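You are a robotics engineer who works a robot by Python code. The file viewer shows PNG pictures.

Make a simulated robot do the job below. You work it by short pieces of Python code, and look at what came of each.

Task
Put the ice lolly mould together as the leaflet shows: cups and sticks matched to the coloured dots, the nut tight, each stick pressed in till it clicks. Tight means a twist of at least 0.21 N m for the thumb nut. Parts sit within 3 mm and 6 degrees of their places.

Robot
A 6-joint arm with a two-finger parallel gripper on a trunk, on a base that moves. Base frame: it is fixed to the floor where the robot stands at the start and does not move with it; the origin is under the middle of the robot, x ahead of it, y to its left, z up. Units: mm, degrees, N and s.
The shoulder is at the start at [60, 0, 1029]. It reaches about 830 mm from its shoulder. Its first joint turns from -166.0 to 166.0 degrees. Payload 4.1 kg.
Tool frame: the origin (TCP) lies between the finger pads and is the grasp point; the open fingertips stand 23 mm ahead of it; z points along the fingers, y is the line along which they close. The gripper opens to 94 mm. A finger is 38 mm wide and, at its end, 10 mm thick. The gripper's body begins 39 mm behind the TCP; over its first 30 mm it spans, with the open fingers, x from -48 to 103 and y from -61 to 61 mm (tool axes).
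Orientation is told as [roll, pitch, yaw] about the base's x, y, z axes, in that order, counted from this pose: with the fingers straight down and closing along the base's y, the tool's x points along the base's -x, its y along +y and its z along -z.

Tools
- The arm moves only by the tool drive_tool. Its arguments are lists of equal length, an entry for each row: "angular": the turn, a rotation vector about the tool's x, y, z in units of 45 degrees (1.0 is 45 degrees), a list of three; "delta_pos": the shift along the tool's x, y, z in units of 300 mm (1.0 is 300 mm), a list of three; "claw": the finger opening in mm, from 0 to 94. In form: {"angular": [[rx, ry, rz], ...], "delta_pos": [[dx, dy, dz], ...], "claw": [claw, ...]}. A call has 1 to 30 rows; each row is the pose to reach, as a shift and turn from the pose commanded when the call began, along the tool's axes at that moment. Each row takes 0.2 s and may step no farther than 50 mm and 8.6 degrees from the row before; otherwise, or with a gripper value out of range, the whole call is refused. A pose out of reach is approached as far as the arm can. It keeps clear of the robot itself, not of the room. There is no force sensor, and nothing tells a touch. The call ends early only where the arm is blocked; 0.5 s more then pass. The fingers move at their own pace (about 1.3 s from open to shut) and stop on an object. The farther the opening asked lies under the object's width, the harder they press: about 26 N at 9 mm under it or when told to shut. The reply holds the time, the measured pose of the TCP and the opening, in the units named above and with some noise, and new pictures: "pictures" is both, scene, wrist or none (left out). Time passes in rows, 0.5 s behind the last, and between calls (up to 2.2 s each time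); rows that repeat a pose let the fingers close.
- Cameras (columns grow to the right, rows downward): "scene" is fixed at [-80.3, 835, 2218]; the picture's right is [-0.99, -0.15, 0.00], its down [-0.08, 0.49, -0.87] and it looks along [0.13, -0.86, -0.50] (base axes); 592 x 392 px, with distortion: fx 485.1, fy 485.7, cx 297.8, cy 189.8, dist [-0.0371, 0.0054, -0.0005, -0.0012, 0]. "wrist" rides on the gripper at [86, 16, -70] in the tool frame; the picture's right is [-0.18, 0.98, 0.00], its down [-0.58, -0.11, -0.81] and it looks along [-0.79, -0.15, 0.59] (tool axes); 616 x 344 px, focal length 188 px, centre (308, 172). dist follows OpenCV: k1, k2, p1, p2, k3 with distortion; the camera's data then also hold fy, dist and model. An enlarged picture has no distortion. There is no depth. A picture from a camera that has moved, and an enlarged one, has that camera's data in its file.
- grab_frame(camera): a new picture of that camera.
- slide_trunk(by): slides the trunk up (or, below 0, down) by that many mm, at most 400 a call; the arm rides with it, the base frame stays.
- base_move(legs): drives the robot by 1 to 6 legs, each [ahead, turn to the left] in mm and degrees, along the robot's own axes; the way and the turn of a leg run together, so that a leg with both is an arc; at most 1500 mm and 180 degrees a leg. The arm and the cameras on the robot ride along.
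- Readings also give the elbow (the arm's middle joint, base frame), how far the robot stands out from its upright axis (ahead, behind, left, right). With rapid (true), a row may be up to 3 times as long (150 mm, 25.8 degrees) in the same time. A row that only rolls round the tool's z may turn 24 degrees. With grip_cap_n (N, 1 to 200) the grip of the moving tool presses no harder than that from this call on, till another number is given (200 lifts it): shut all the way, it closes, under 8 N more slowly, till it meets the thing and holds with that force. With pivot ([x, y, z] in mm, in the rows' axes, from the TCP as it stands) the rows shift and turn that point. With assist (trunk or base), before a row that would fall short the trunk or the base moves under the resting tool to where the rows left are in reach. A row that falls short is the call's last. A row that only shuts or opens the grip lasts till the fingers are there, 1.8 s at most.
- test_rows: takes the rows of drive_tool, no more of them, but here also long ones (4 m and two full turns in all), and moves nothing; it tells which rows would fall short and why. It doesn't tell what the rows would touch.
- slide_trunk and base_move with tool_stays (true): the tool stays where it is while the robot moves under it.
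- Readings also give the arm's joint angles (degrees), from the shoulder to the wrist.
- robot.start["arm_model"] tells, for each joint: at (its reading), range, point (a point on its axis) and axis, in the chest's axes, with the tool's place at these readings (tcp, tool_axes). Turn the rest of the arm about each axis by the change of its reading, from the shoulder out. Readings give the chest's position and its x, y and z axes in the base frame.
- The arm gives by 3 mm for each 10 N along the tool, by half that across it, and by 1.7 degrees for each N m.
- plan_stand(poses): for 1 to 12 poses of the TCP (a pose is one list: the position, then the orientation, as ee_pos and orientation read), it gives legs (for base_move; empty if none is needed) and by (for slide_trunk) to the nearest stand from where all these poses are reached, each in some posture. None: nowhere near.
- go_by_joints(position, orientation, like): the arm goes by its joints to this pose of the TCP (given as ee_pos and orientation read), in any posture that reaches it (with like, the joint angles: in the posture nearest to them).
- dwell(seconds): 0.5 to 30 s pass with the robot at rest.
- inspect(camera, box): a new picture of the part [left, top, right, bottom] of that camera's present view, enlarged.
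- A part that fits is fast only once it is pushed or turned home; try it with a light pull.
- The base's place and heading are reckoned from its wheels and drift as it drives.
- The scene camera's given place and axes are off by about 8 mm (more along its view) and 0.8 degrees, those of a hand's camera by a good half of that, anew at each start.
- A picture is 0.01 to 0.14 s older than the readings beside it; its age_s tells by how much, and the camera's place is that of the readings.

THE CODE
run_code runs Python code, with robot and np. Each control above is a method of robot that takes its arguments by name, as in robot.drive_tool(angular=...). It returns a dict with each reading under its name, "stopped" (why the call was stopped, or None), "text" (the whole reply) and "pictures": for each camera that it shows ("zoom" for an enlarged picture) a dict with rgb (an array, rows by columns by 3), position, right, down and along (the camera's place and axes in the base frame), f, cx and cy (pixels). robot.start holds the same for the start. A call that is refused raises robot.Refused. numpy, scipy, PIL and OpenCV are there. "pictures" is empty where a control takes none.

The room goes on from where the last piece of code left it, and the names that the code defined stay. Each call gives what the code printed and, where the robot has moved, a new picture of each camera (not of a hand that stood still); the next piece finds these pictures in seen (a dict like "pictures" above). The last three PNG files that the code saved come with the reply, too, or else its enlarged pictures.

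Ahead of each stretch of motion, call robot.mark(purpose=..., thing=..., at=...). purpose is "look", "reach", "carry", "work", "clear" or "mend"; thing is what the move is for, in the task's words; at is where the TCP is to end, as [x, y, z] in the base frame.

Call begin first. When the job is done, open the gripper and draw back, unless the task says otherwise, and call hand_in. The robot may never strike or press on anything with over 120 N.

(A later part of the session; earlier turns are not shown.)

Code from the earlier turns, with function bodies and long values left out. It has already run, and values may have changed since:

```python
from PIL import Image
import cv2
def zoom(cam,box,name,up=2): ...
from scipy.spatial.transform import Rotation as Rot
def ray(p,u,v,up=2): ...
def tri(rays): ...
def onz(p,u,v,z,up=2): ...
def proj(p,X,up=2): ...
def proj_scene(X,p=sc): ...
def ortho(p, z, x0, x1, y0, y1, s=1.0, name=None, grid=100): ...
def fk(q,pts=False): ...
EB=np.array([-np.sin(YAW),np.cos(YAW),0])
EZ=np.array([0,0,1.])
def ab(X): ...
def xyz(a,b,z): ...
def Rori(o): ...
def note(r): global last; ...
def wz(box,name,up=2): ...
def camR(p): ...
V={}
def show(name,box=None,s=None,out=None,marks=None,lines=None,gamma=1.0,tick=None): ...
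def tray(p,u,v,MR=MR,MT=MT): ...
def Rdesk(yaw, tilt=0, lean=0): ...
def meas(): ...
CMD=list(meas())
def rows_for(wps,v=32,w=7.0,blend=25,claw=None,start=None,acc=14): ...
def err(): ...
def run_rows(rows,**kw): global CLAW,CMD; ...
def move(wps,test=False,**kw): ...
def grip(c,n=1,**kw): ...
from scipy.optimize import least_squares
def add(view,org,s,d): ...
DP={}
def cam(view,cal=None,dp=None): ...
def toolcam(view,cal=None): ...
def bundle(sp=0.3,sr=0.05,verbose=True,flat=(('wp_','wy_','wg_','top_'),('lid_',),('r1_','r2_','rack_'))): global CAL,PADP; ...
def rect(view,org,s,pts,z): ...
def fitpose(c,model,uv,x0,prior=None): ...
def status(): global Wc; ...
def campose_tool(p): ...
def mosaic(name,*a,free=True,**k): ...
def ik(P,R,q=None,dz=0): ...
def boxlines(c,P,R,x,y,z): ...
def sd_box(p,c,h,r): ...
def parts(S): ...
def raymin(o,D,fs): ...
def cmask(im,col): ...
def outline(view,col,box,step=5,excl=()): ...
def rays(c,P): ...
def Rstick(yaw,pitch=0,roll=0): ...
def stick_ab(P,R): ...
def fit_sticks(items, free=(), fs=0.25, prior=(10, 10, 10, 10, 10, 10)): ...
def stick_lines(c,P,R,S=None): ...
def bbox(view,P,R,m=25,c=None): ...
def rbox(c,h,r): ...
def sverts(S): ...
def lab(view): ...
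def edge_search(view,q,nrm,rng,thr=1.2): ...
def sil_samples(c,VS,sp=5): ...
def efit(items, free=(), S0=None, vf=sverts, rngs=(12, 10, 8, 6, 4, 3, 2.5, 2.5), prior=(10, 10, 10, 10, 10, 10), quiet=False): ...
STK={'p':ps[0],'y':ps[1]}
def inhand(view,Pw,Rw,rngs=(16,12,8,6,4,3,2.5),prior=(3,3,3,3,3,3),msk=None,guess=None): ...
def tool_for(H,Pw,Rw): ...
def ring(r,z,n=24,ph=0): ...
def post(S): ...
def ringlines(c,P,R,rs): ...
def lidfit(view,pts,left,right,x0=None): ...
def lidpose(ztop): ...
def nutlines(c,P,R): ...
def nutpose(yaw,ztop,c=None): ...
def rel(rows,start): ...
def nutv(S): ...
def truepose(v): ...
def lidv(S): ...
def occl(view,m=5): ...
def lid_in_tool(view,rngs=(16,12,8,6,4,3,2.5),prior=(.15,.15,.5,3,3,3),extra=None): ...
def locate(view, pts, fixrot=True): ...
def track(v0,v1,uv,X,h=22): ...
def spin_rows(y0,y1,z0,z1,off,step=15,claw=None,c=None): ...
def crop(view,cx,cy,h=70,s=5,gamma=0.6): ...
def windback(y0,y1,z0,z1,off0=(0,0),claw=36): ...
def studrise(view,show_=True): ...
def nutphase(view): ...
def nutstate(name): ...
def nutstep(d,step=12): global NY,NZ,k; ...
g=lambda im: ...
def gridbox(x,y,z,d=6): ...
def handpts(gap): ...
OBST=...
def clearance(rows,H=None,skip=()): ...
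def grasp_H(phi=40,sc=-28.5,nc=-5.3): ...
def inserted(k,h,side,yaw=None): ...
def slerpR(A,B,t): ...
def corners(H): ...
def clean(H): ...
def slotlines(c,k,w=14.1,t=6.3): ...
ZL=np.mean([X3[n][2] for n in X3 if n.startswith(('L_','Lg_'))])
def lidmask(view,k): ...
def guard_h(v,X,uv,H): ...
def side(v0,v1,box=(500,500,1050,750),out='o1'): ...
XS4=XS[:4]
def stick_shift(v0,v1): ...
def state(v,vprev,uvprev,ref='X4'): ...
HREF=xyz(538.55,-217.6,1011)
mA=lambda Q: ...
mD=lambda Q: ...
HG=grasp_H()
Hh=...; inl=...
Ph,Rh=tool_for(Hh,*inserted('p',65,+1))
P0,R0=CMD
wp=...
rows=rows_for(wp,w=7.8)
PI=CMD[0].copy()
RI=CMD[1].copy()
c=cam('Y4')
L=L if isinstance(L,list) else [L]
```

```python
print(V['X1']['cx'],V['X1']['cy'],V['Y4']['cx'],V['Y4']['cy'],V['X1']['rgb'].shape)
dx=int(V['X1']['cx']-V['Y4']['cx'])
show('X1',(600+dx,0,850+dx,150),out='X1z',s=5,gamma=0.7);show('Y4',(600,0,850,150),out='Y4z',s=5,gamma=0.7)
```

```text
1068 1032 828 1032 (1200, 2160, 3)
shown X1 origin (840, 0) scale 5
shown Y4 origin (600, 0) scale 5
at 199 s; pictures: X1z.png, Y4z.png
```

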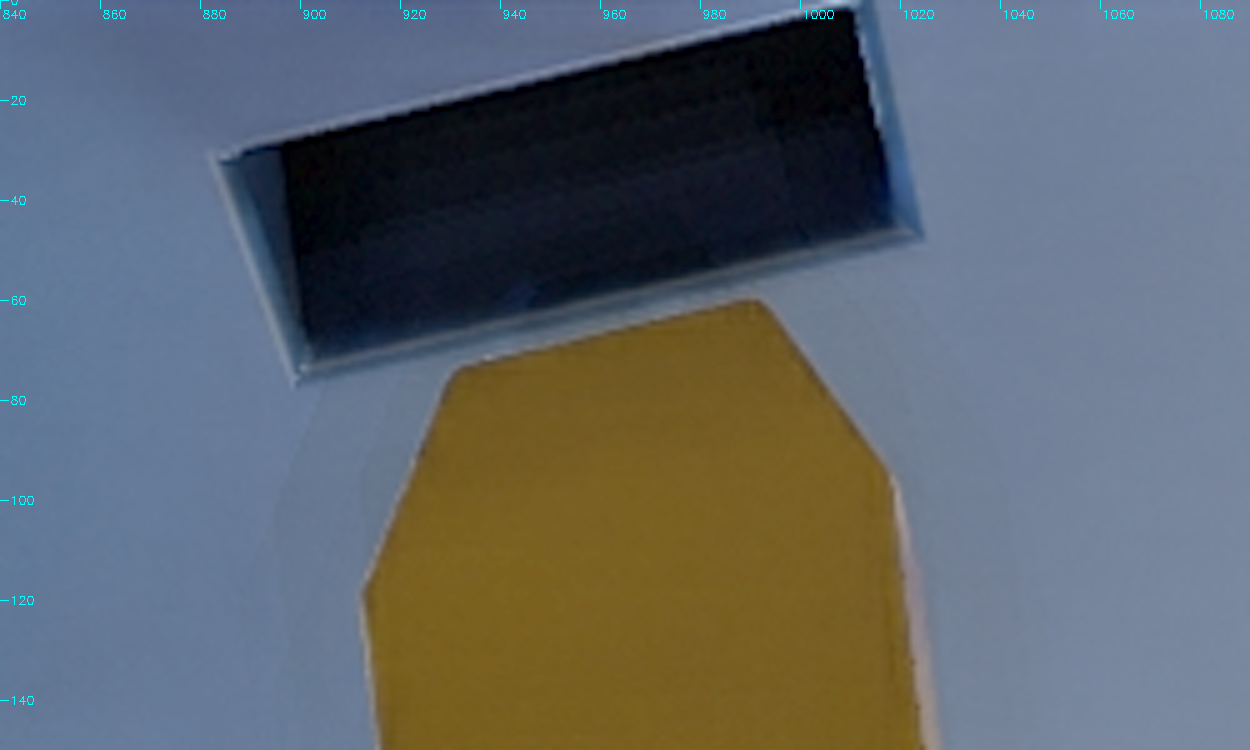

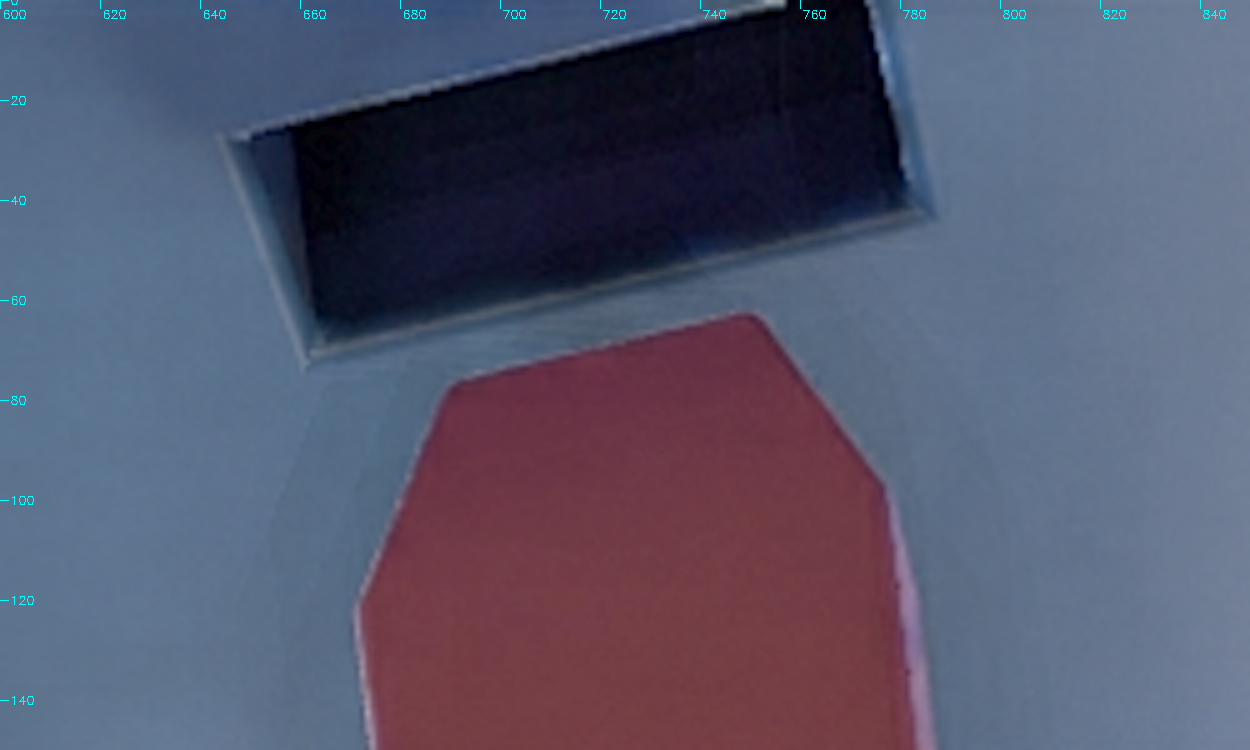

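```python
rows=rows_for([(PI-12*EZ,RI,dict(v=6)),(PI-62*EZ,RI,dict(v=13))])
run_rows(rows)
mosaic('Y5',(170,0,450,160))
print(stick_shift('Y4','Y5'))
show('Y5',gamma=0.7)
for v_ in ['X2','X3','X4','X5','X6','X7','X8','X9','X10','X11']:
    print(v_,ab(V[v_]['cmd']),V[v_]['rgb'].shape,V[v_]['gap'],ab(truepose(v_)[0]) if v_ in DP else None)
print(ab(V['X1']['cmd']),ab(PI),ab(HREF),ab(XS4))
```

```text
t 201.2 pos [432.5, -361.5, 1012.9] ab [ 539.94 -161.89 1012.9 ] ori [-0.5, -39.7, -113.7] gap 20.7 q [-26.1, 12.7, 0.0, 114.8, -35.3, 76.6, 133.6] stopped None
["joints allow a turn about the tool's z of: [30.0, -300.0]"]
meas ab [ 539.67 -161.48 1013.12] err [-0.2   1.05 -1.  ] [-0.    0.21  0.22]
-0.001897429414455173
shown Y5 origin (0, 0) scale 0.7738
X2 [ 538.75 -216.66 1060.19] (1200, 1320, 3) 20.6 None
X3 [ 538.75 -216.66 1012.19] (960, 1680, 3) 20.6 [ 538.57 -217.6  1011.89]
X4 [ 538.75 -216.66 1008.19] (960, 1680, 3) 20.6 [ 538.47 -217.69 1011.1 ]
X5 [ 538.75 -216.66 1013.79] (960, 1680, 3) 20.6 [ 538.58 -217.59 1011.29]
X6 [ 538.75 -216.66 1013.79] (960, 1680, 3) 34.9 [ 538.77 -217.31 1013.02]
X7 [ 538.75 -216.66 1013.79] (960, 1680, 3) 20.8 [ 538.63 -217.56 1012.8 ]
X8 [ 538.75 -216.66 1015.19] (960, 1680, 3) 20.8 [ 538.63 -217.54 1014.08]
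X9 [ 538.75 -216.66 1008.49] (960, 1680, 3) 20.8 [ 538.58 -217.6  1011.51]
X10 [ 538.75 -216.66 1013.39] (960, 1680, 3) 20.8 [ 538.67 -217.64 1011.54]
X11 [ 538.75 -216.66 1011.89] (960, 1680, 3) 35.0 [ 538.53 -217.6  1010.85]
[ 539.05 -216.51 1076.19] [ 539.87 -162.52 1076.12] [ 538.55 -217.6  1011.  ] [[ 546.45 -182.74  976.39]
 [ 532.35 -182.51  976.39]
 [ 532.25 -188.81  976.39]
 [ 546.35 -189.04  976.39]]
at 201 s; pictures: scene, wrist, Y5.png
```

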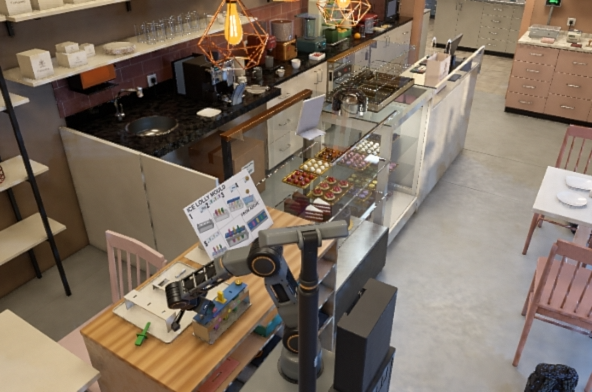

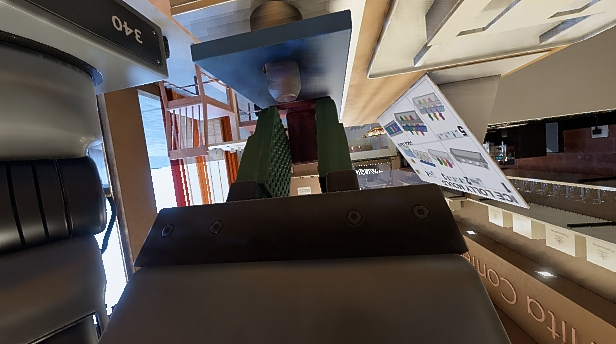

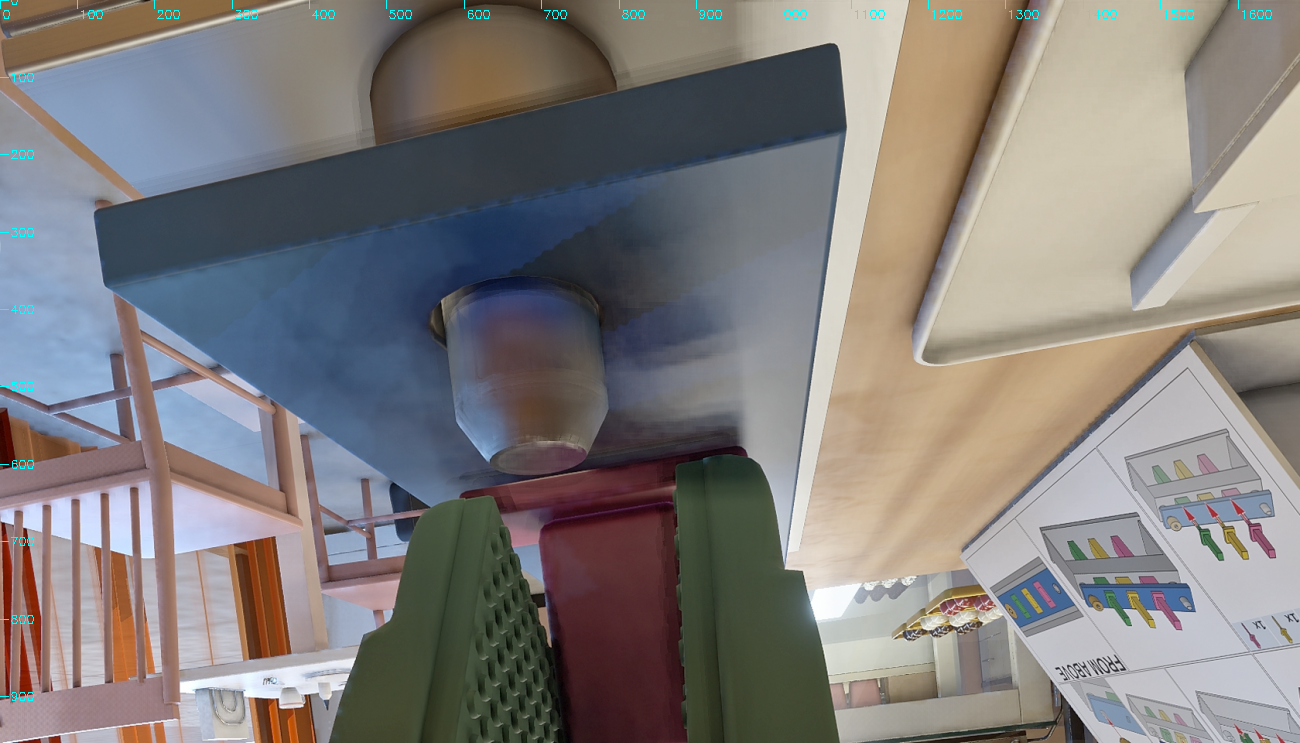

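```python
DP['Y5']=np.r_[0,0,0,(V['Y5']['cmd']-0.85*EZ-0.6*EB)-campose_tool(V['Y5'])[0]]
uvP=np.array([[1091,165.],[135,371.],[1082,58],[123,271]])
c=cam('Y5')
XP=np.array([onz(c,*uvP[0],ZL,1),onz(c,*uvP[1],ZL,1),onz(c,*uvP[2],ZL-6,1),onz(c,*uvP[3],ZL-6,1)]);print(ab(XP))
HB=truepose('Y5')[0]
def state2(v,vprev,uvprev,X,ref,HB):
    mosaic(v,(170,0,450,160));uv=track(vprev,v,uvprev,X,h=18)
    Pw,Rw=campose_tool(V[v])
    f=lambda x:np.r_[(proj(cam(v,None,x),X,1)-uv).ravel(),x[:3]/0.05,(Pw+x[3:]-HB)@EB/0.5]
    s=least_squares(f,np.zeros(6));DP[v]=s.x;Pw,Rw=truepose(v);sh=stick_shift(ref,v)
    gz=(Pw+Rw@Hh[0])[2]-ZL+sh
    print('>>',v,'hand',ab(Pw),'aim %.2f  above aim %.2f  stick shift %.2f guard %.2f'%(V[v]['cmd'][2],Pw[2]-V[v]['cmd'][2],sh,gz),'res',np.abs(s.fun).max().round(2));return uv
print('guard now',(truepose('Y5')[0]+truepose('Y5')[1]@Hh[0])[2]-ZL)
robot.mark(purpose='work',thing='pink stick: press in till it clicks',at=(PI-68.1*EZ).round(1).tolist())
rows=rows_for([(PI-68.1*EZ,RI,dict(v=2.2))]);rows+=[rows[-1]]
run_rows(rows)
uv6=state2('Y6','Y5',uvP,XP,'Y5',HB)
side('Y5','Y6')
```

```text
[[ 567.57 -121.66  976.39]
 [ 512.31 -121.25  976.39]
 [ 567.78 -122.7   970.39]
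 [ 512.14 -121.73  970.39]]
guard now 2.1539841126225383
t 202.5 pos [431.0, -360.6, 1012.0] ab [ 538.2  -161.65 1012.  ] ori [0.0, -40.0, -114.0] gap 20.7 q [-26.3, 13.0, 0.0, 114.9, -35.7, 76.5, 134.2] stopped None
["joints allow a turn about the tool's z of: [30.0, -300.0]"]
meas ab [ 538.47 -162.07 1011.94] err [-1.4   0.46  3.92] [-0.37 -0.09  0.2 ]
>> Y6 hand [ 539.66 -163.33 1011.7 ] aim 1008.02  above aim 3.69  stick shift 0.00 guard 0.74 res 0.77
at 203 s; pictures: scene, wrist, o1.png
```

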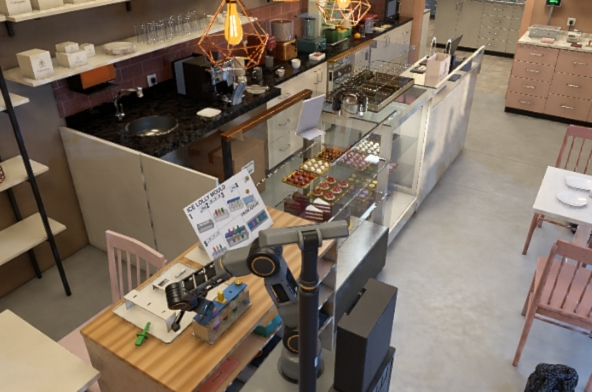

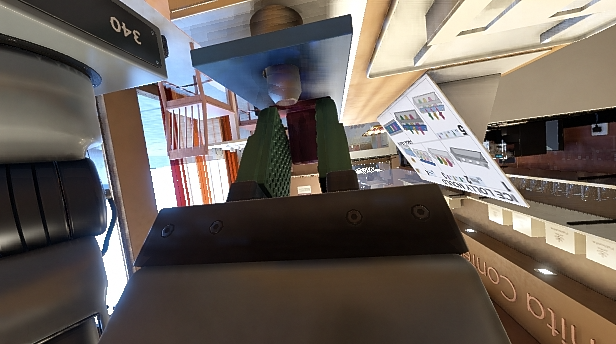

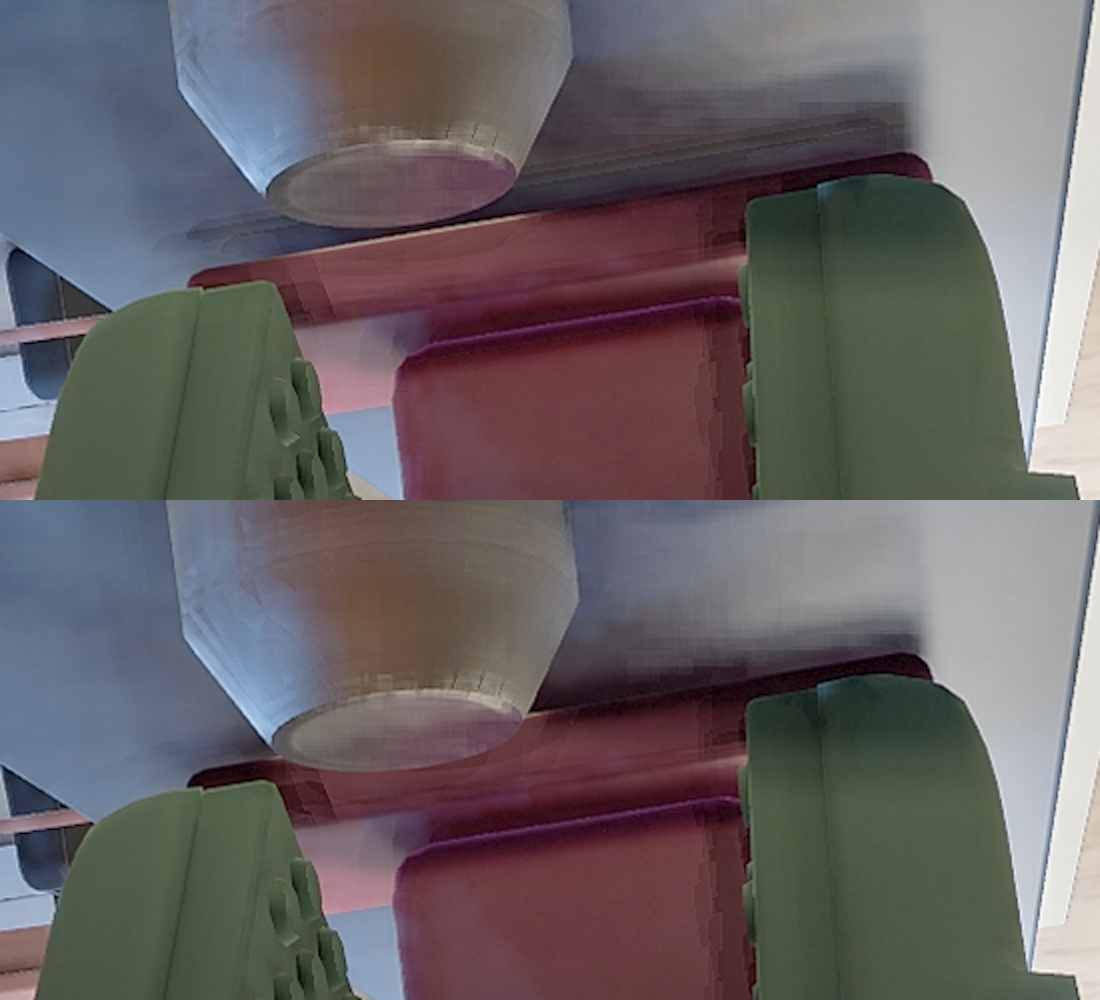

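```python
def multi(vs,box=(760,520,1020,640),s=3,out='o1',g=0.55,cols=2):
    x0,y0,x1,y1=box;T=[]
    for v in vs:
        im=(255*(cv2.resize(V[v]['rgb'][y0:y1,x0:x1],None,fx=s,fy=s,interpolation=cv2.INTER_CUBIC)/255.)**g).astype(np.uint8).copy();cv2.putText(im,v,(5,20),0,0.7,(255,255,0),2);T.append(im)
    while len(T)%cols:T.append(T[0]*0)
    Image.fromarray(np.vstack([np.hstack(T[i:i+cols]) for i in range(0,len(T),cols)])).save(out+'.png')
multi(['X3','X4','X7','X9','X8','X10','Y5','Y6'],s=2.5)
for v_ in ['X3','X4','X5','X6','X7','X8','X9','X10','X11']:
    Pw,Rw=truepose(v_);print(v_,round(Pw[2],2),Rot.from_matrix(V[v_]['cmdR'].T@Rw).as_rotvec(degrees=True).round(2),V[v_]['ee'][0][2],round(V[v_]['cmd'][2],2),stick_shift('X4',v_).round(2))
for v_ in ['Y5','Y6']:
    Pw,Rw=truepose(v_);print(v_,round(Pw[2],2),Rot.from_matrix(V[v_]['cmdR'].T@Rw).as_rotvec(degrees=True).round(2),V[v_]['ee'][0][2],round(V[v_]['cmd'][2],2))
print(uv6-uvP)
```

```text
X3 1011.89 [-0.03 -0.02 -0.15] 1011.7 1012.19 0.0
X4 1011.1 [-0.13 -0.34 -0.04] 1012.8 1008.19 0.0
X5 1011.29 [-0.11 -0.21 -0.14] 1012.9 1013.79 0.0
X6 1013.02 [-0.15 -0.13 -0.2 ] 1013.9 1013.79 -0.41
X7 1012.8 [-0.12 -0.16 -0.18] 1013.8 1013.79 -0.35
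X8 1014.08 [-0.14 -0.04 -0.24] 1015.9 1015.19 -0.35
X9 1011.51 [-0.15 -0.11 -0.27] 1012.0 1008.49 -0.35
X10 1011.54 [-0.13  0.01 -0.35] 1012.1 1013.39 -0.35
X11 1010.85 [ 0.02 -0.01 -0.27] 1012.0 1011.89 0.28
Y5 1013.27 [ 0.03 -0.01 -0.3 ] 1012.9 1014.12
Y6 1011.7 [-0.18 -0.37 -0.14] 1012.0 1008.02
[[ 5.06 28.61]
 [-0.36 29.73]
 [ 4.57 27.88]
 [-0.54 29.49]]
at 203 s; pictures: o1.png
```

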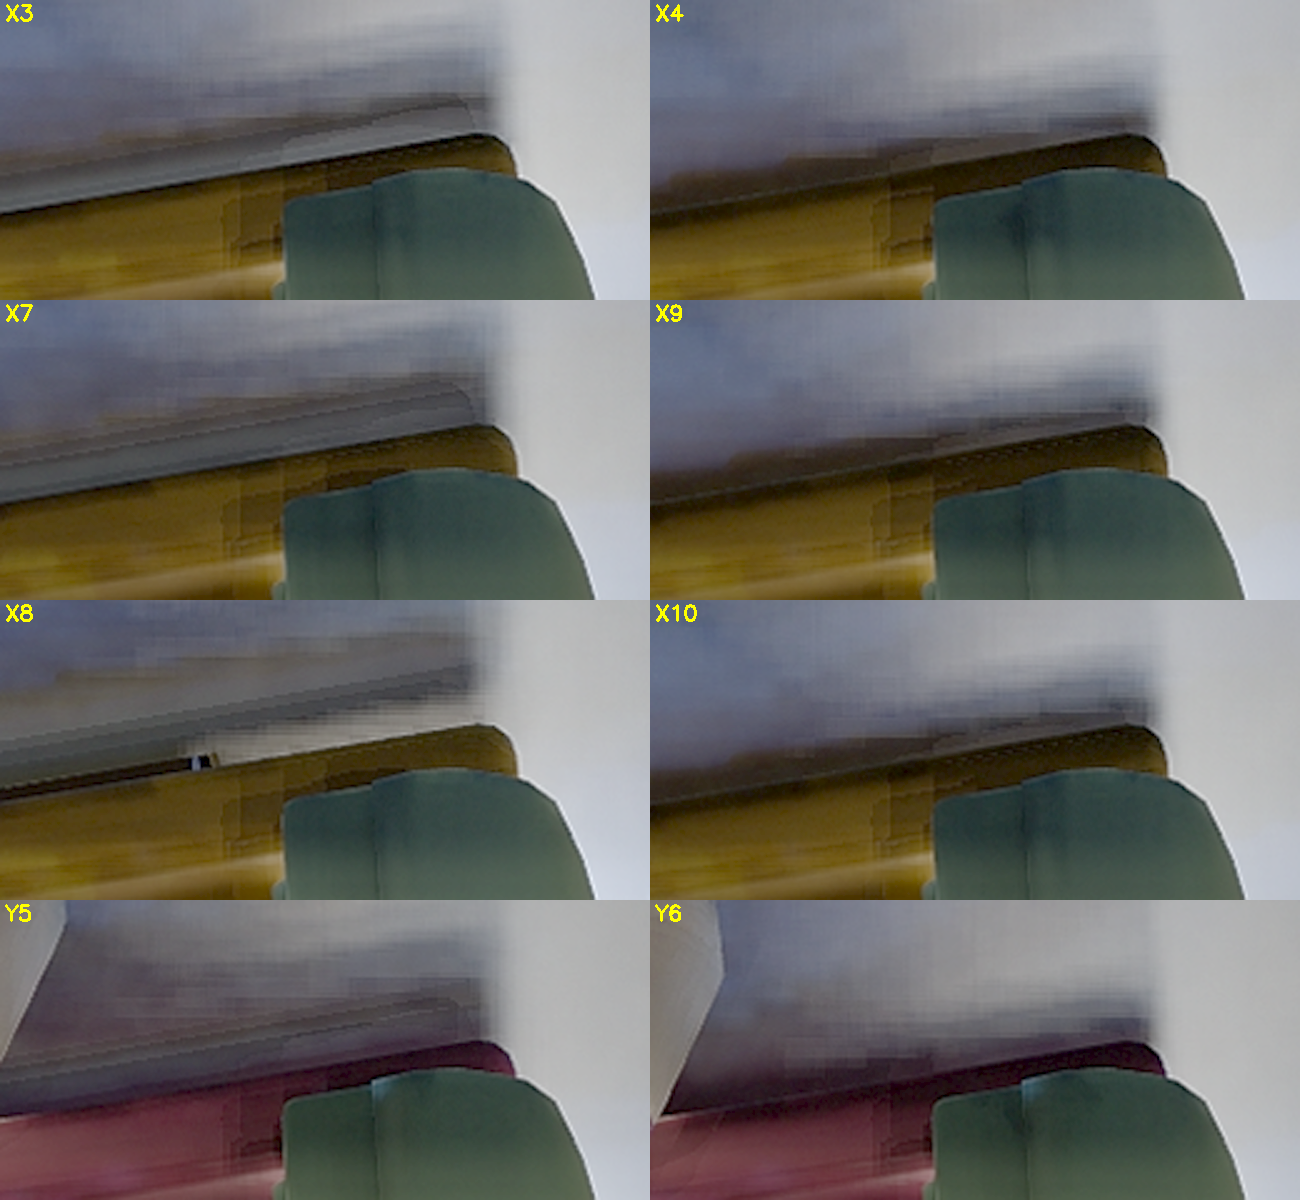

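```python
robot.mark(purpose='work',thing='pink stick: light pull to check the click',at=(PI-62.8*EZ).round(1).tolist())
rows=rows_for([(PI-62.8*EZ,RI,dict(v=2.6))]);rows+=[rows[-1]]
run_rows(rows)
uv7=state2('Y7','Y6',uv6,XP,'Y5',HB)
multi(['Y5','Y6','Y7','X10'],s=2.5)
```

```text
t 203.6 pos [430.9, -360.7, 1012.1] ab [ 538.15 -161.78 1012.1 ] ori [0.0, -39.8, -114.0] gap 20.7 q [-26.2, 12.8, 0.0, 115.0, -35.6, 76.4, 134.0] stopped None
["joints allow a turn about the tool's z of: [30.0, -300.0]"]
meas ab [ 539.81 -163.   1011.94] err [-0.06 -0.48 -1.37] [-0.16 -0.01  0.18]
>> Y7 hand [ 539.69 -163.47 1011.75] aim 1013.32  above aim -1.57  stick shift 0.00 guard 0.70 res 0.7
at 204 s; pictures: scene, wrist, o1.png
```

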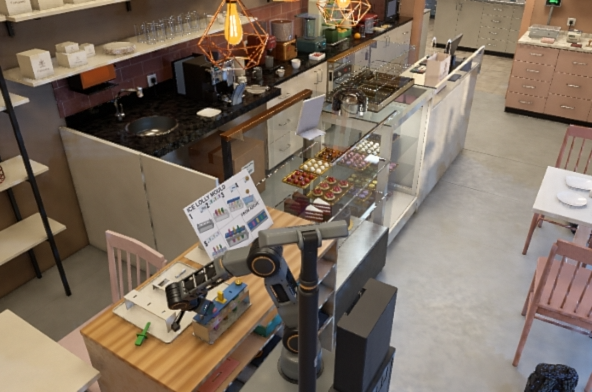

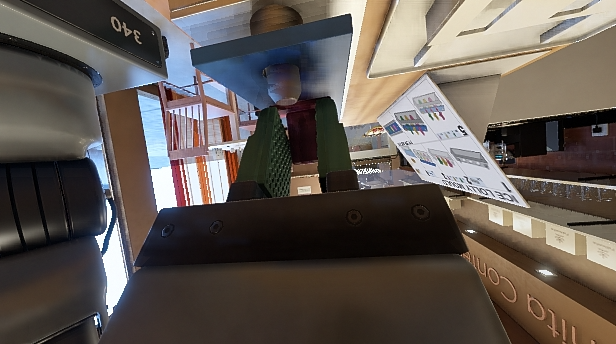

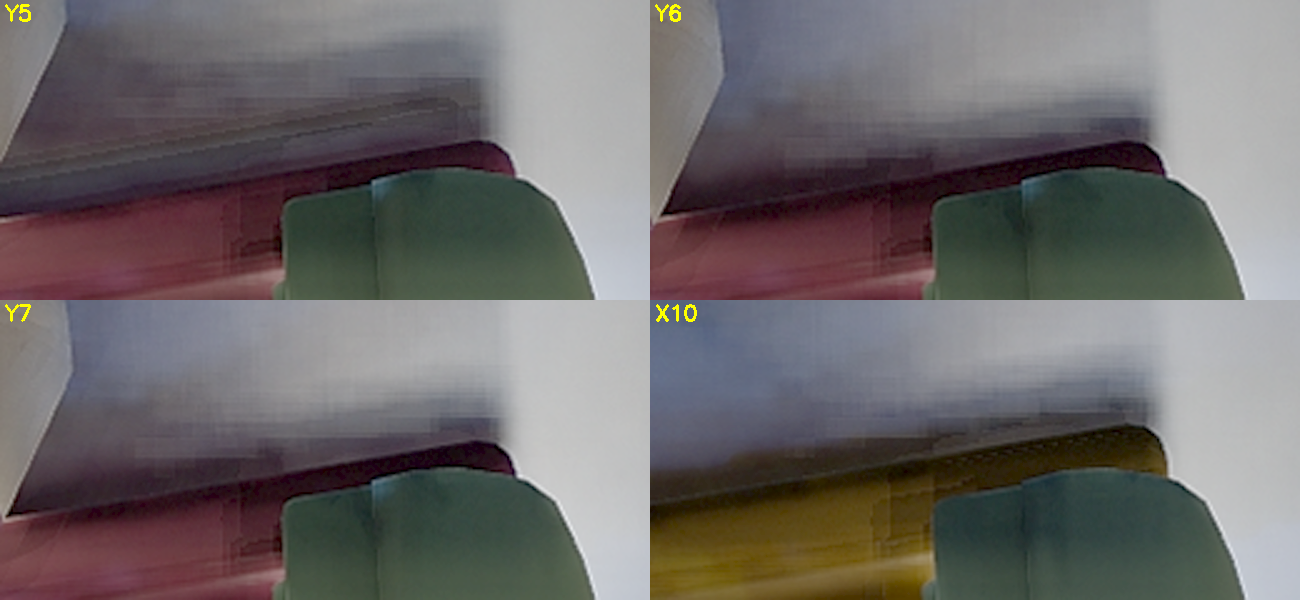

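```python
robot.mark(purpose='clear',thing='pink stick',at=(PI-64.2*EZ).round(1).tolist())
Pq=PI-64.2*EZ
run_rows([(Pq,RI,0),(Pq,RI,0),(Pq,RI,35)])
uv8=state2('Y8','Y7',uv7,XP,'Y5',HB)
multi(['Y5','Y7','Y8','X11'],s=2.5)
mosaic('S9',(130,270,230,370),cam='scene');DP['S9']=DP['S'];show('S9',lines=stick_lines(cam('S9'),*STK['g']))
```

```text
t 204.7 pos [431.0, -360.7, 1012.2] ab [ 538.24 -161.74 1012.2 ] ori [0.1, -39.8, -114.0] gap 34.7 q [-26.2, 12.8, 0.0, 115.0, -35.6, 76.4, 134.1] stopped None
["joints allow a turn about the tool's z of: [30.0, -300.0]"]
meas ab [ 539.78 -162.99 1012.06] err [-0.09 -0.47  0.15] [-0.17 -0.03  0.16]
>> Y8 hand [ 539.73 -163.44 1011.78] aim 1011.92  above aim -0.13  stick shift -0.03 guard 0.71 res 0.68
shown S9 origin (0, 0) scale 1.5
at 205 s; pictures: scene, wrist, o1.png, S9.png
```

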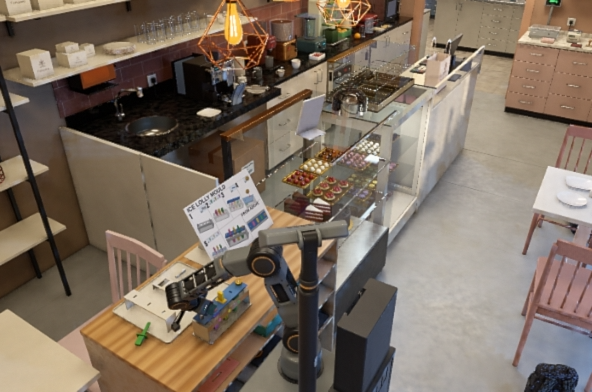

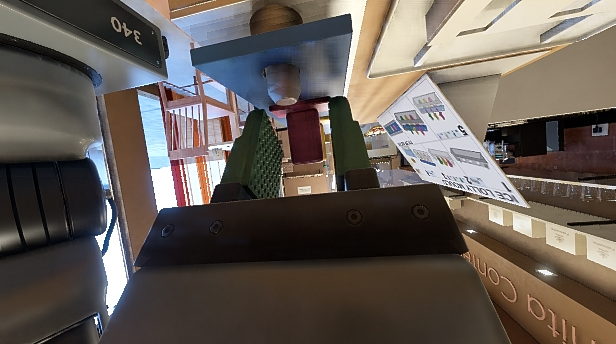

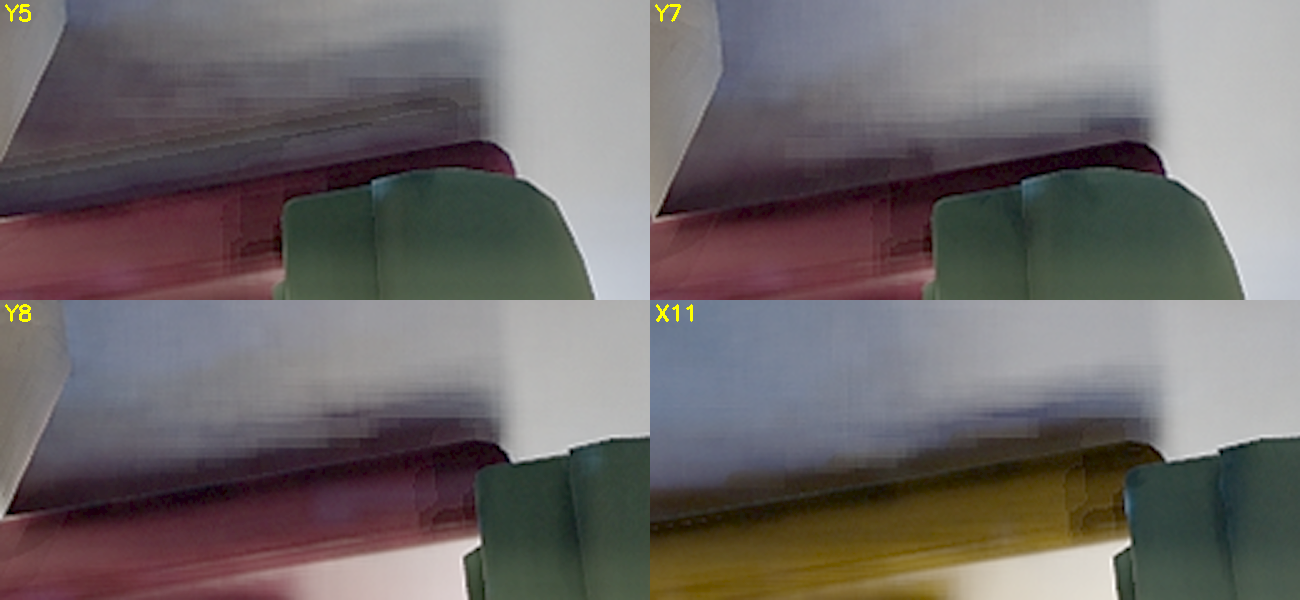

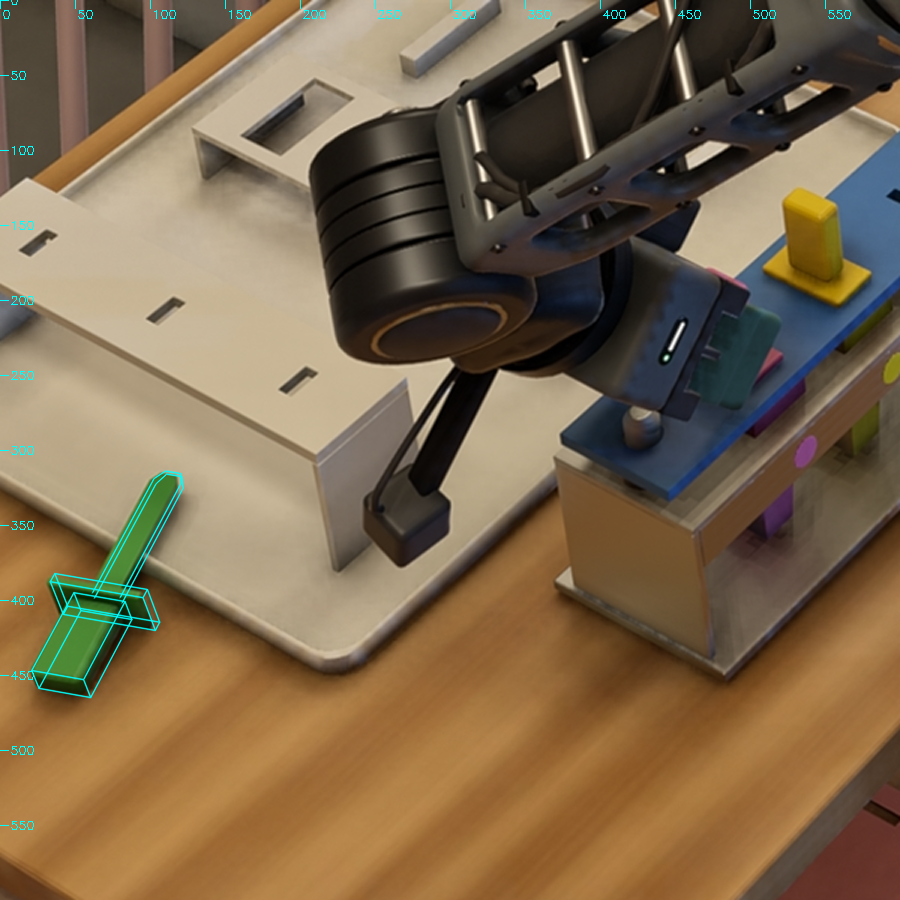

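```python
OBST['ph']=((528,551),(-192,-179.5),(976,1016.5));OBST['pg']=((519,560),(-197,-174.5),(976,980.5))
q_=ab(STK['g'][0])
Pg_,Rg_=tool_for(HG,xyz(q_[0],q_[1],891.6),Rstick(-70.2,8.1,0))
P0,R0=CMD
print('grasp',ab(Pg_),ik(Pg_,Rg_),ik(Pg_+48*EZ,Rg_))
# split the turn into a swing of the tool axis and a roll about it
z0,z1=R0[:,2],Rg_[:,2];ax=np.cross(z0,z1);sw=ax/np.linalg.norm(ax)*np.arccos(z0@z1)
rl=Rot.from_matrix((Rot.from_rotvec(sw).as_matrix()@R0).T@Rg_).as_rotvec(degrees=True);print(np.degrees(np.linalg.norm(sw)),rl)
roll=rl[2] if rl[2]<0 else rl[2]-360
Rt_=lambda t:Rot.from_rotvec(sw*t).as_matrix()@R0@Rot.from_euler('z',roll*t,degrees=True).as_matrix()
wp=[(P0+45*EZ+5*EB,R0,dict(v=24)),(xyz(580,-110,1075),Rt_(0.25),dict(v=40,claw=38)),(xyz(640,-50,1060),Rt_(0.52),dict(v=40)),(xyz(690,-5,1015),Rt_(0.8),dict(v=40)),(Pg_+56*EZ,Rg_,dict(v=36)),(Pg_+48*EZ,Rg_,dict(v=14))]
rows=rows_for(wp,w=8.2);clearance(rows)
print(robot.test_rows(**rel(rows[:30],CMD))['text'])
qq=np.array([-26,13,115,-36,76,134.])
for r_ in rows[::2]:
    qq,e_=ik(r_[0],r_[1],qq);print(ab(r_[0]),qq,e_)
clearance([(Pg_,Rg_,38)])
```

```text
grasp [712.4   16.71 910.62] (array([-38.,  64.,  55., -53.,  90., -56.]), 0.0) (array([-38.,  59.,  55., -53.,  92., -59.]), 0.0)
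24.011966333853653 [  0.    -0.   166.23]
28 rows; near: [(('finger', 'ph'), (5.9, 0)), (('finger', 'lid'), (13.6, 0)), (('finger', 'pg'), (15.4, 0)), (('finger', 'peg'), (17.9, 0))]
every row is in reach
[ 539.87 -161.62 1020.01] [-26.  12. 114. -35.  78. 133.] 0.0
[ 542.6  -154.47 1056.55] [-27.  10. 110. -35.  83. 127.] 0.0
[ 555.52 -138.99 1063.97] [-29.  13. 106. -36.  86. 112.] 0.0
[ 568.89 -123.16 1069.99] [-30.  15. 102. -37.  87.  96.] 0.0
[ 583.31 -106.78 1073.85] [-32.  18.  97. -38.  89.  80.] 0.0
[ 601.65  -88.35 1069.59] [-33.  23.  92. -40.  90.  65.] 0.0
[ 620.16  -69.84 1064.96] [-34.  28.  86. -41.  91.  49.] 0.0
[ 638.42  -51.68 1059.73] [-35.  32.  81. -43.  92.  32.] 0.0
[ 653.81  -37.57 1047.57] [-36.  37.  76. -45.  93.  16.] 0.0
[ 668.69  -24.18 1034.18] [-37.  42.  71. -47.  93.   0.] 0.0
[ 683.57  -10.79 1020.79] [-37.  46.  66. -48.  94. -16.] 0.0
[ 695.3     0.13 1003.56] [-38.  51.  62. -50.  94. -32.] 0.0
[704.63   9.18 983.42] [-38.  55.  58. -52.  93. -47.] 0.0
[712.08  16.4  963.11] [-38.  59.  55. -53.  93. -59.] 0.0
1 rows; near: [(('finger', 'table'), (1.3, 0)), (('body', 'table'), (9.5, 0))]
at 205 s; pictures: scene, wrist
```

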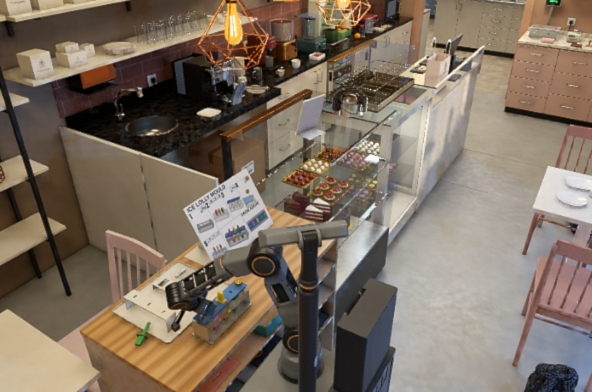

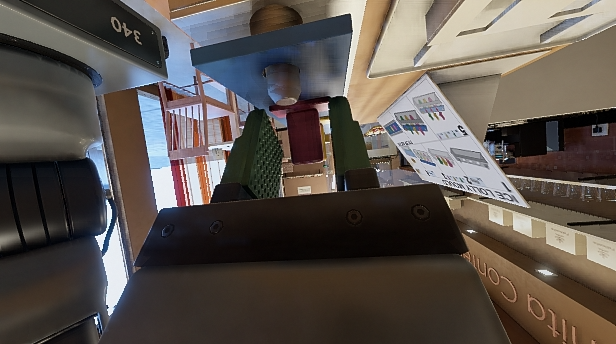

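```python
OBST['table']=((412,930),(-1100,300),(700,881))
clearance(rows);clearance([(Pg_,Rg_,38)])
robot.mark(purpose='reach',thing='green stick',at=Pg_.round(1).tolist())
run_rows(rows)
mosaic('Z1',(200,0,420,200))
c=cam('Z1')
S_,ps,inl=efit([(*STK['g'],[('Z1',c,occl('Z1'))])],rngs=(24,16,10,6,4,3,2.5),prior=(1,1,5,5,5,2))
print(stick_ab(*ps[0]))
Pt,Rt=campose_tool(V['Z1']);Hs=(Rt.T@(ps[0][0]-Pt),Rt.T@ps[0][1]);print('in cmd frame',stick_ab(CMD[0]+CMD[1]@Hs[0],CMD[1]@Hs[1]))
show('Z1',lines=stick_lines(c,*ps[0]),marks=inl['Z10'][::3])
mosaic('S10',(185,255,265,335),cam='scene');DP['S10']=DP['S'];show('S10')
```

```text
28 rows; near: [(('finger', 'ph'), (5.9, 0)), (('finger', 'lid'), (13.6, 0)), (('finger', 'pg'), (15.4, 0)), (('finger', 'peg'), (17.9, 0))]
1 rows; near: [(('finger', 'table'), (1.3, 0)), (('body', 'table'), (9.5, 0))]
t 210.7 pos [661.9, -265.0, 957.7] ab [712.77  17.18 957.7 ] ori [-0.1, 58.2, 86.6] gap 37.7 q [-38.6, 59.3, 0.0, 55.2, -53.2, 92.4, -59.1] stopped None
["joints allow a turn about the tool's z of: [230.0, -110.0]"]
meas ab [711.09  16.06 958.02] err [-1.32 -0.65 -0.6 ] [-0.05 -0.04  0.14]
['Z1 206/233'] sd [1.05 0.25 0.08 0.06 0.05 0.29]
(array([726.46, -17.86, 891.88]), array([-70.1 ,   7.57,   1.47]))
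in cmd frame (array([726.65, -17.77, 892.35]), array([-70.23,   7.51,   1.45]))
shown Z1 origin (0, 0) scale 0.75
shown S10 origin (0, 0) scale 1.875
at 211 s; pictures: scene, wrist, Z1.png, S10.png
```

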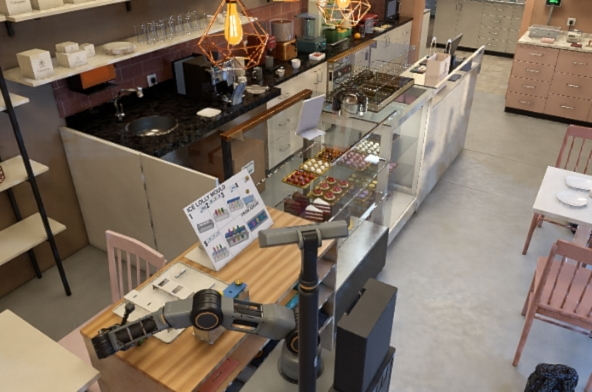

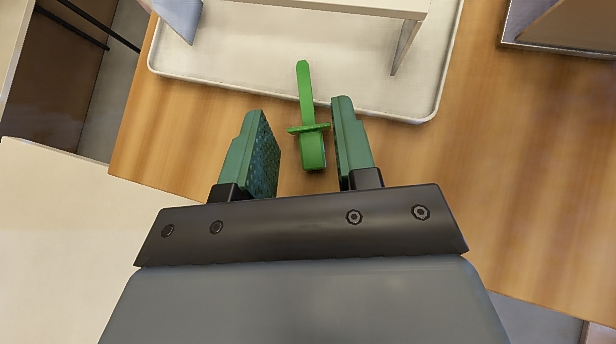

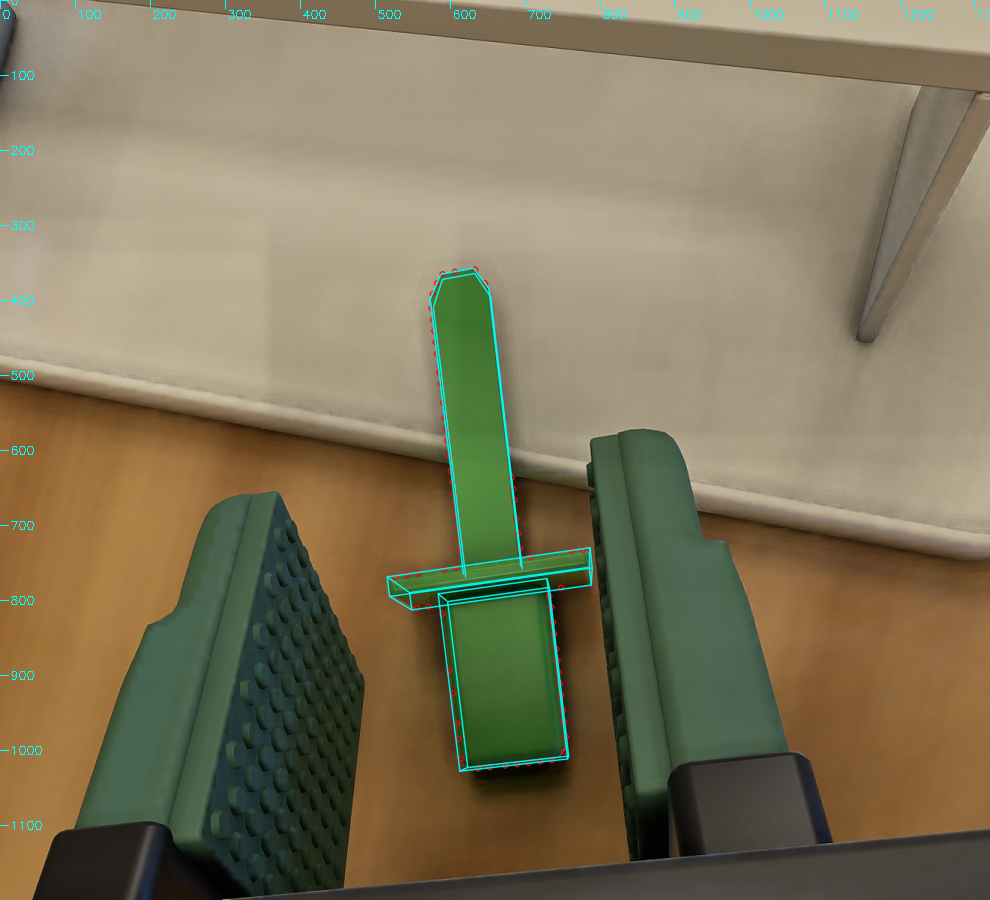

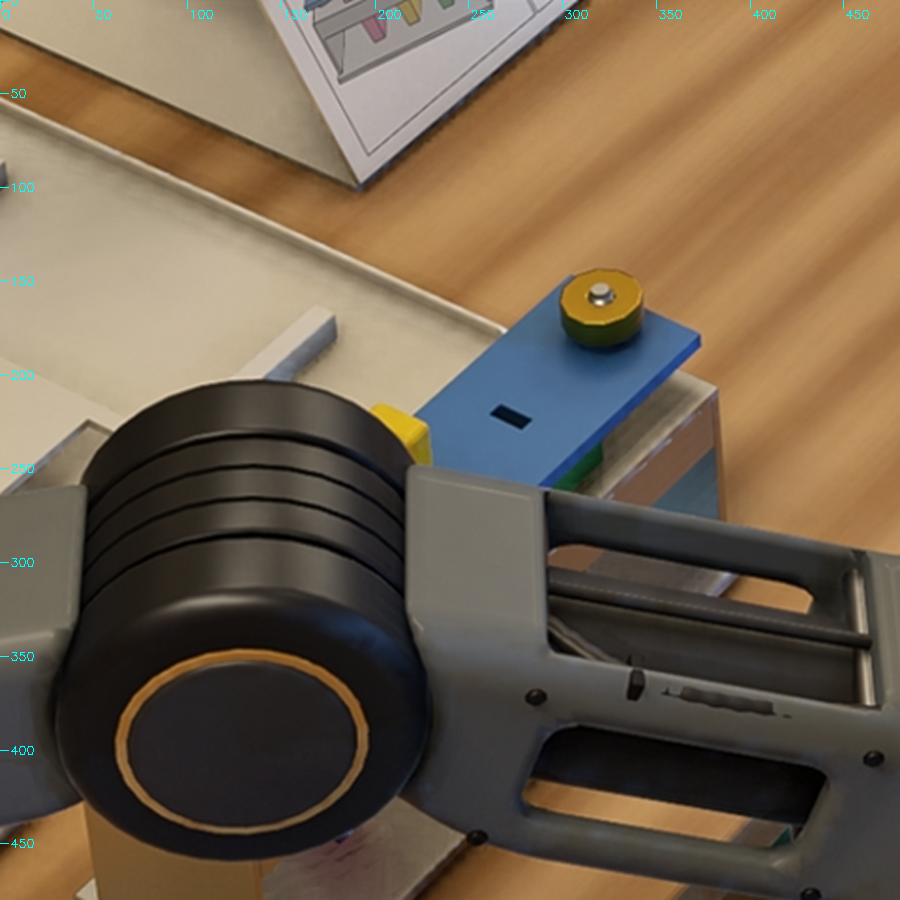

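```python
Pg_,Rg_=tool_for(HG,xyz(726.55,-17.55,891.7),Rstick(-70.2,8.1,0))
robot.mark(purpose='reach',thing='green stick',at=Pg_.round(1).tolist())
rows=rows_for([(Pg_,Rg_,dict(v=13))]);rows+= [(Pg_,Rg_,38),(Pg_,Rg_,0)]
run_rows(rows)
mosaic('Z2',(220,0,400,200))
Hp=Hh
for pr in [(1,1,2,3,3,3),(0.2,1,2,3,3,3)]:
    Hh,inl=inhand('Z2',None,None,guess=Hp,msk=occl('Z2',2),prior=pr,rngs=(10,8,6,4,3,2.5))
show('Z2',lines=stick_lines(toolcam('Z2'),*Hh),marks=inl[::3])
```

```text
t 212.9 pos [664.2, -265.6, 911.9] ab [715.12  17.53 911.9 ] ori [-0.3, 58.2, 86.4] gap 20.8 q [-38.4, 64.0, 0.0, 54.5, -53.3, 89.8, -55.8] stopped None
["joints allow a turn about the tool's z of: [220.0, -110.0]"]
meas ab [714.56  16.09 912.91] err [ 0.53 -1.13  2.19] [ 0.05 -0.06  0.14]
['Z2 191/191'] sd [5.8  1.35 0.09 0.08 0.21 0.48]
in hand [ 1.96 -0.19 41.26] s [0.614, -0.003, 0.789] w [0.04, -0.999, -0.034]
['Z2 190/190'] sd [0.4  1.05 0.17 0.08 0.1  0.66]
in hand [ 0.23 -0.59 42.65] s [0.604, -0.004, 0.797] w [-0.002, -1.0, -0.004]
shown Z2 origin (0, 0) scale 0.75
at 213 s; pictures: scene, wrist, Z2.png
```

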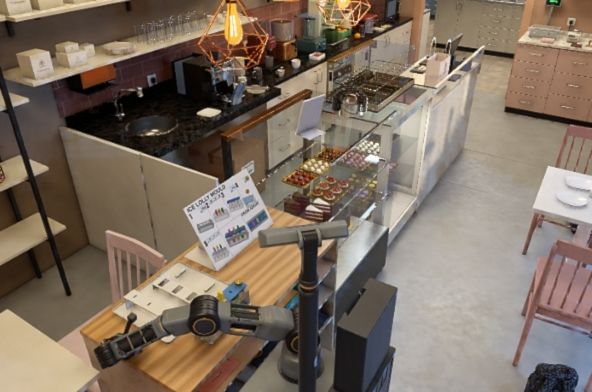

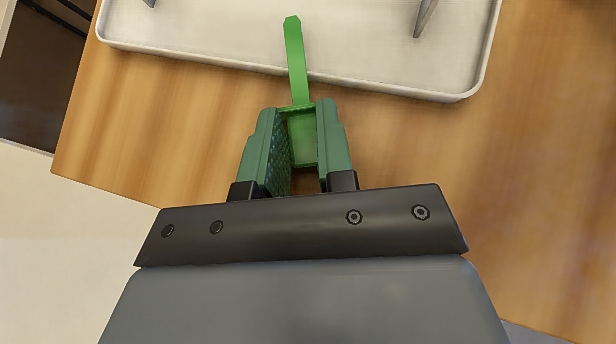

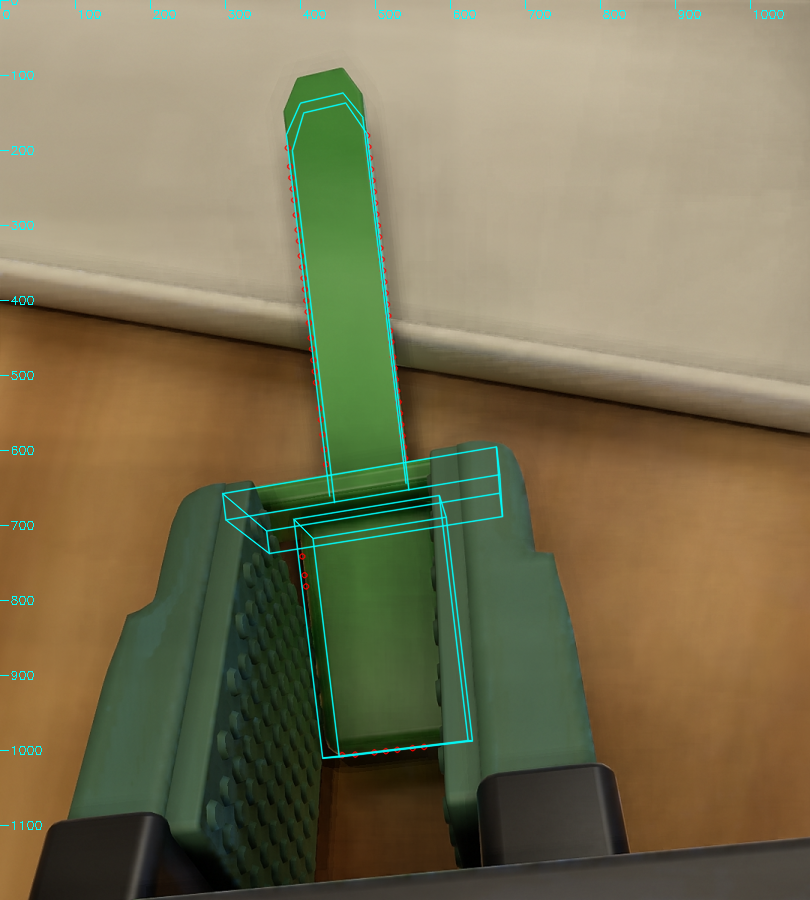

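```python
g0=(Hp[0]-2.3*Hp[1][:,0],Hp[1])
for pr in [(1,1,2,3,3,3),(0.2,1,2,3,3,3)]:
    Hh,inl=inhand('Z2',None,None,guess=g0,msk=occl('Z2',2),prior=pr,rngs=(10,8,6,4,3,2.5))
print(Hp[1].T@(Hh[0]-Hp[0]))
show('Z2',lines=stick_lines(toolcam('Z2'),*Hh),marks=inl[::3])
show('Z2',(250,520,750,1060),out='Z2b',gamma=0.7);show('Y3',(250,520,750,1060),out='Y3b',gamma=0.7)
print(V['Z2']['ee'],ab(V['Z2']['cmd']))
```

```text
['Z2 205/207'] sd [0.85 0.17 0.07 0.05 0.05 0.18]
in hand [ 2.14 -0.11 41.21] s [0.636, 0.002, 0.772] w [0.007, -1.0, -0.003]
['Z2 209/209'] sd [0.42 0.14 0.07 0.04 0.04 0.16]
in hand [ 2.16 -0.11 41.19] s [0.635, 0.002, 0.772] w [0.003, -1.0, 0.0]
[-1.64 -0.01 -1.37]
shown Z2 origin (0, 0) scale 0.75
shown Z2 origin (250, 520) scale 1.6667
shown Y3 origin (250, 520) scale 1.6667
([664.2, -265.6, 911.9], [-0.3, 58.2, 86.4]) [714.03  17.22 910.72]
at 213 s; pictures: Z2.png, Z2b.png, Y3b.png
```

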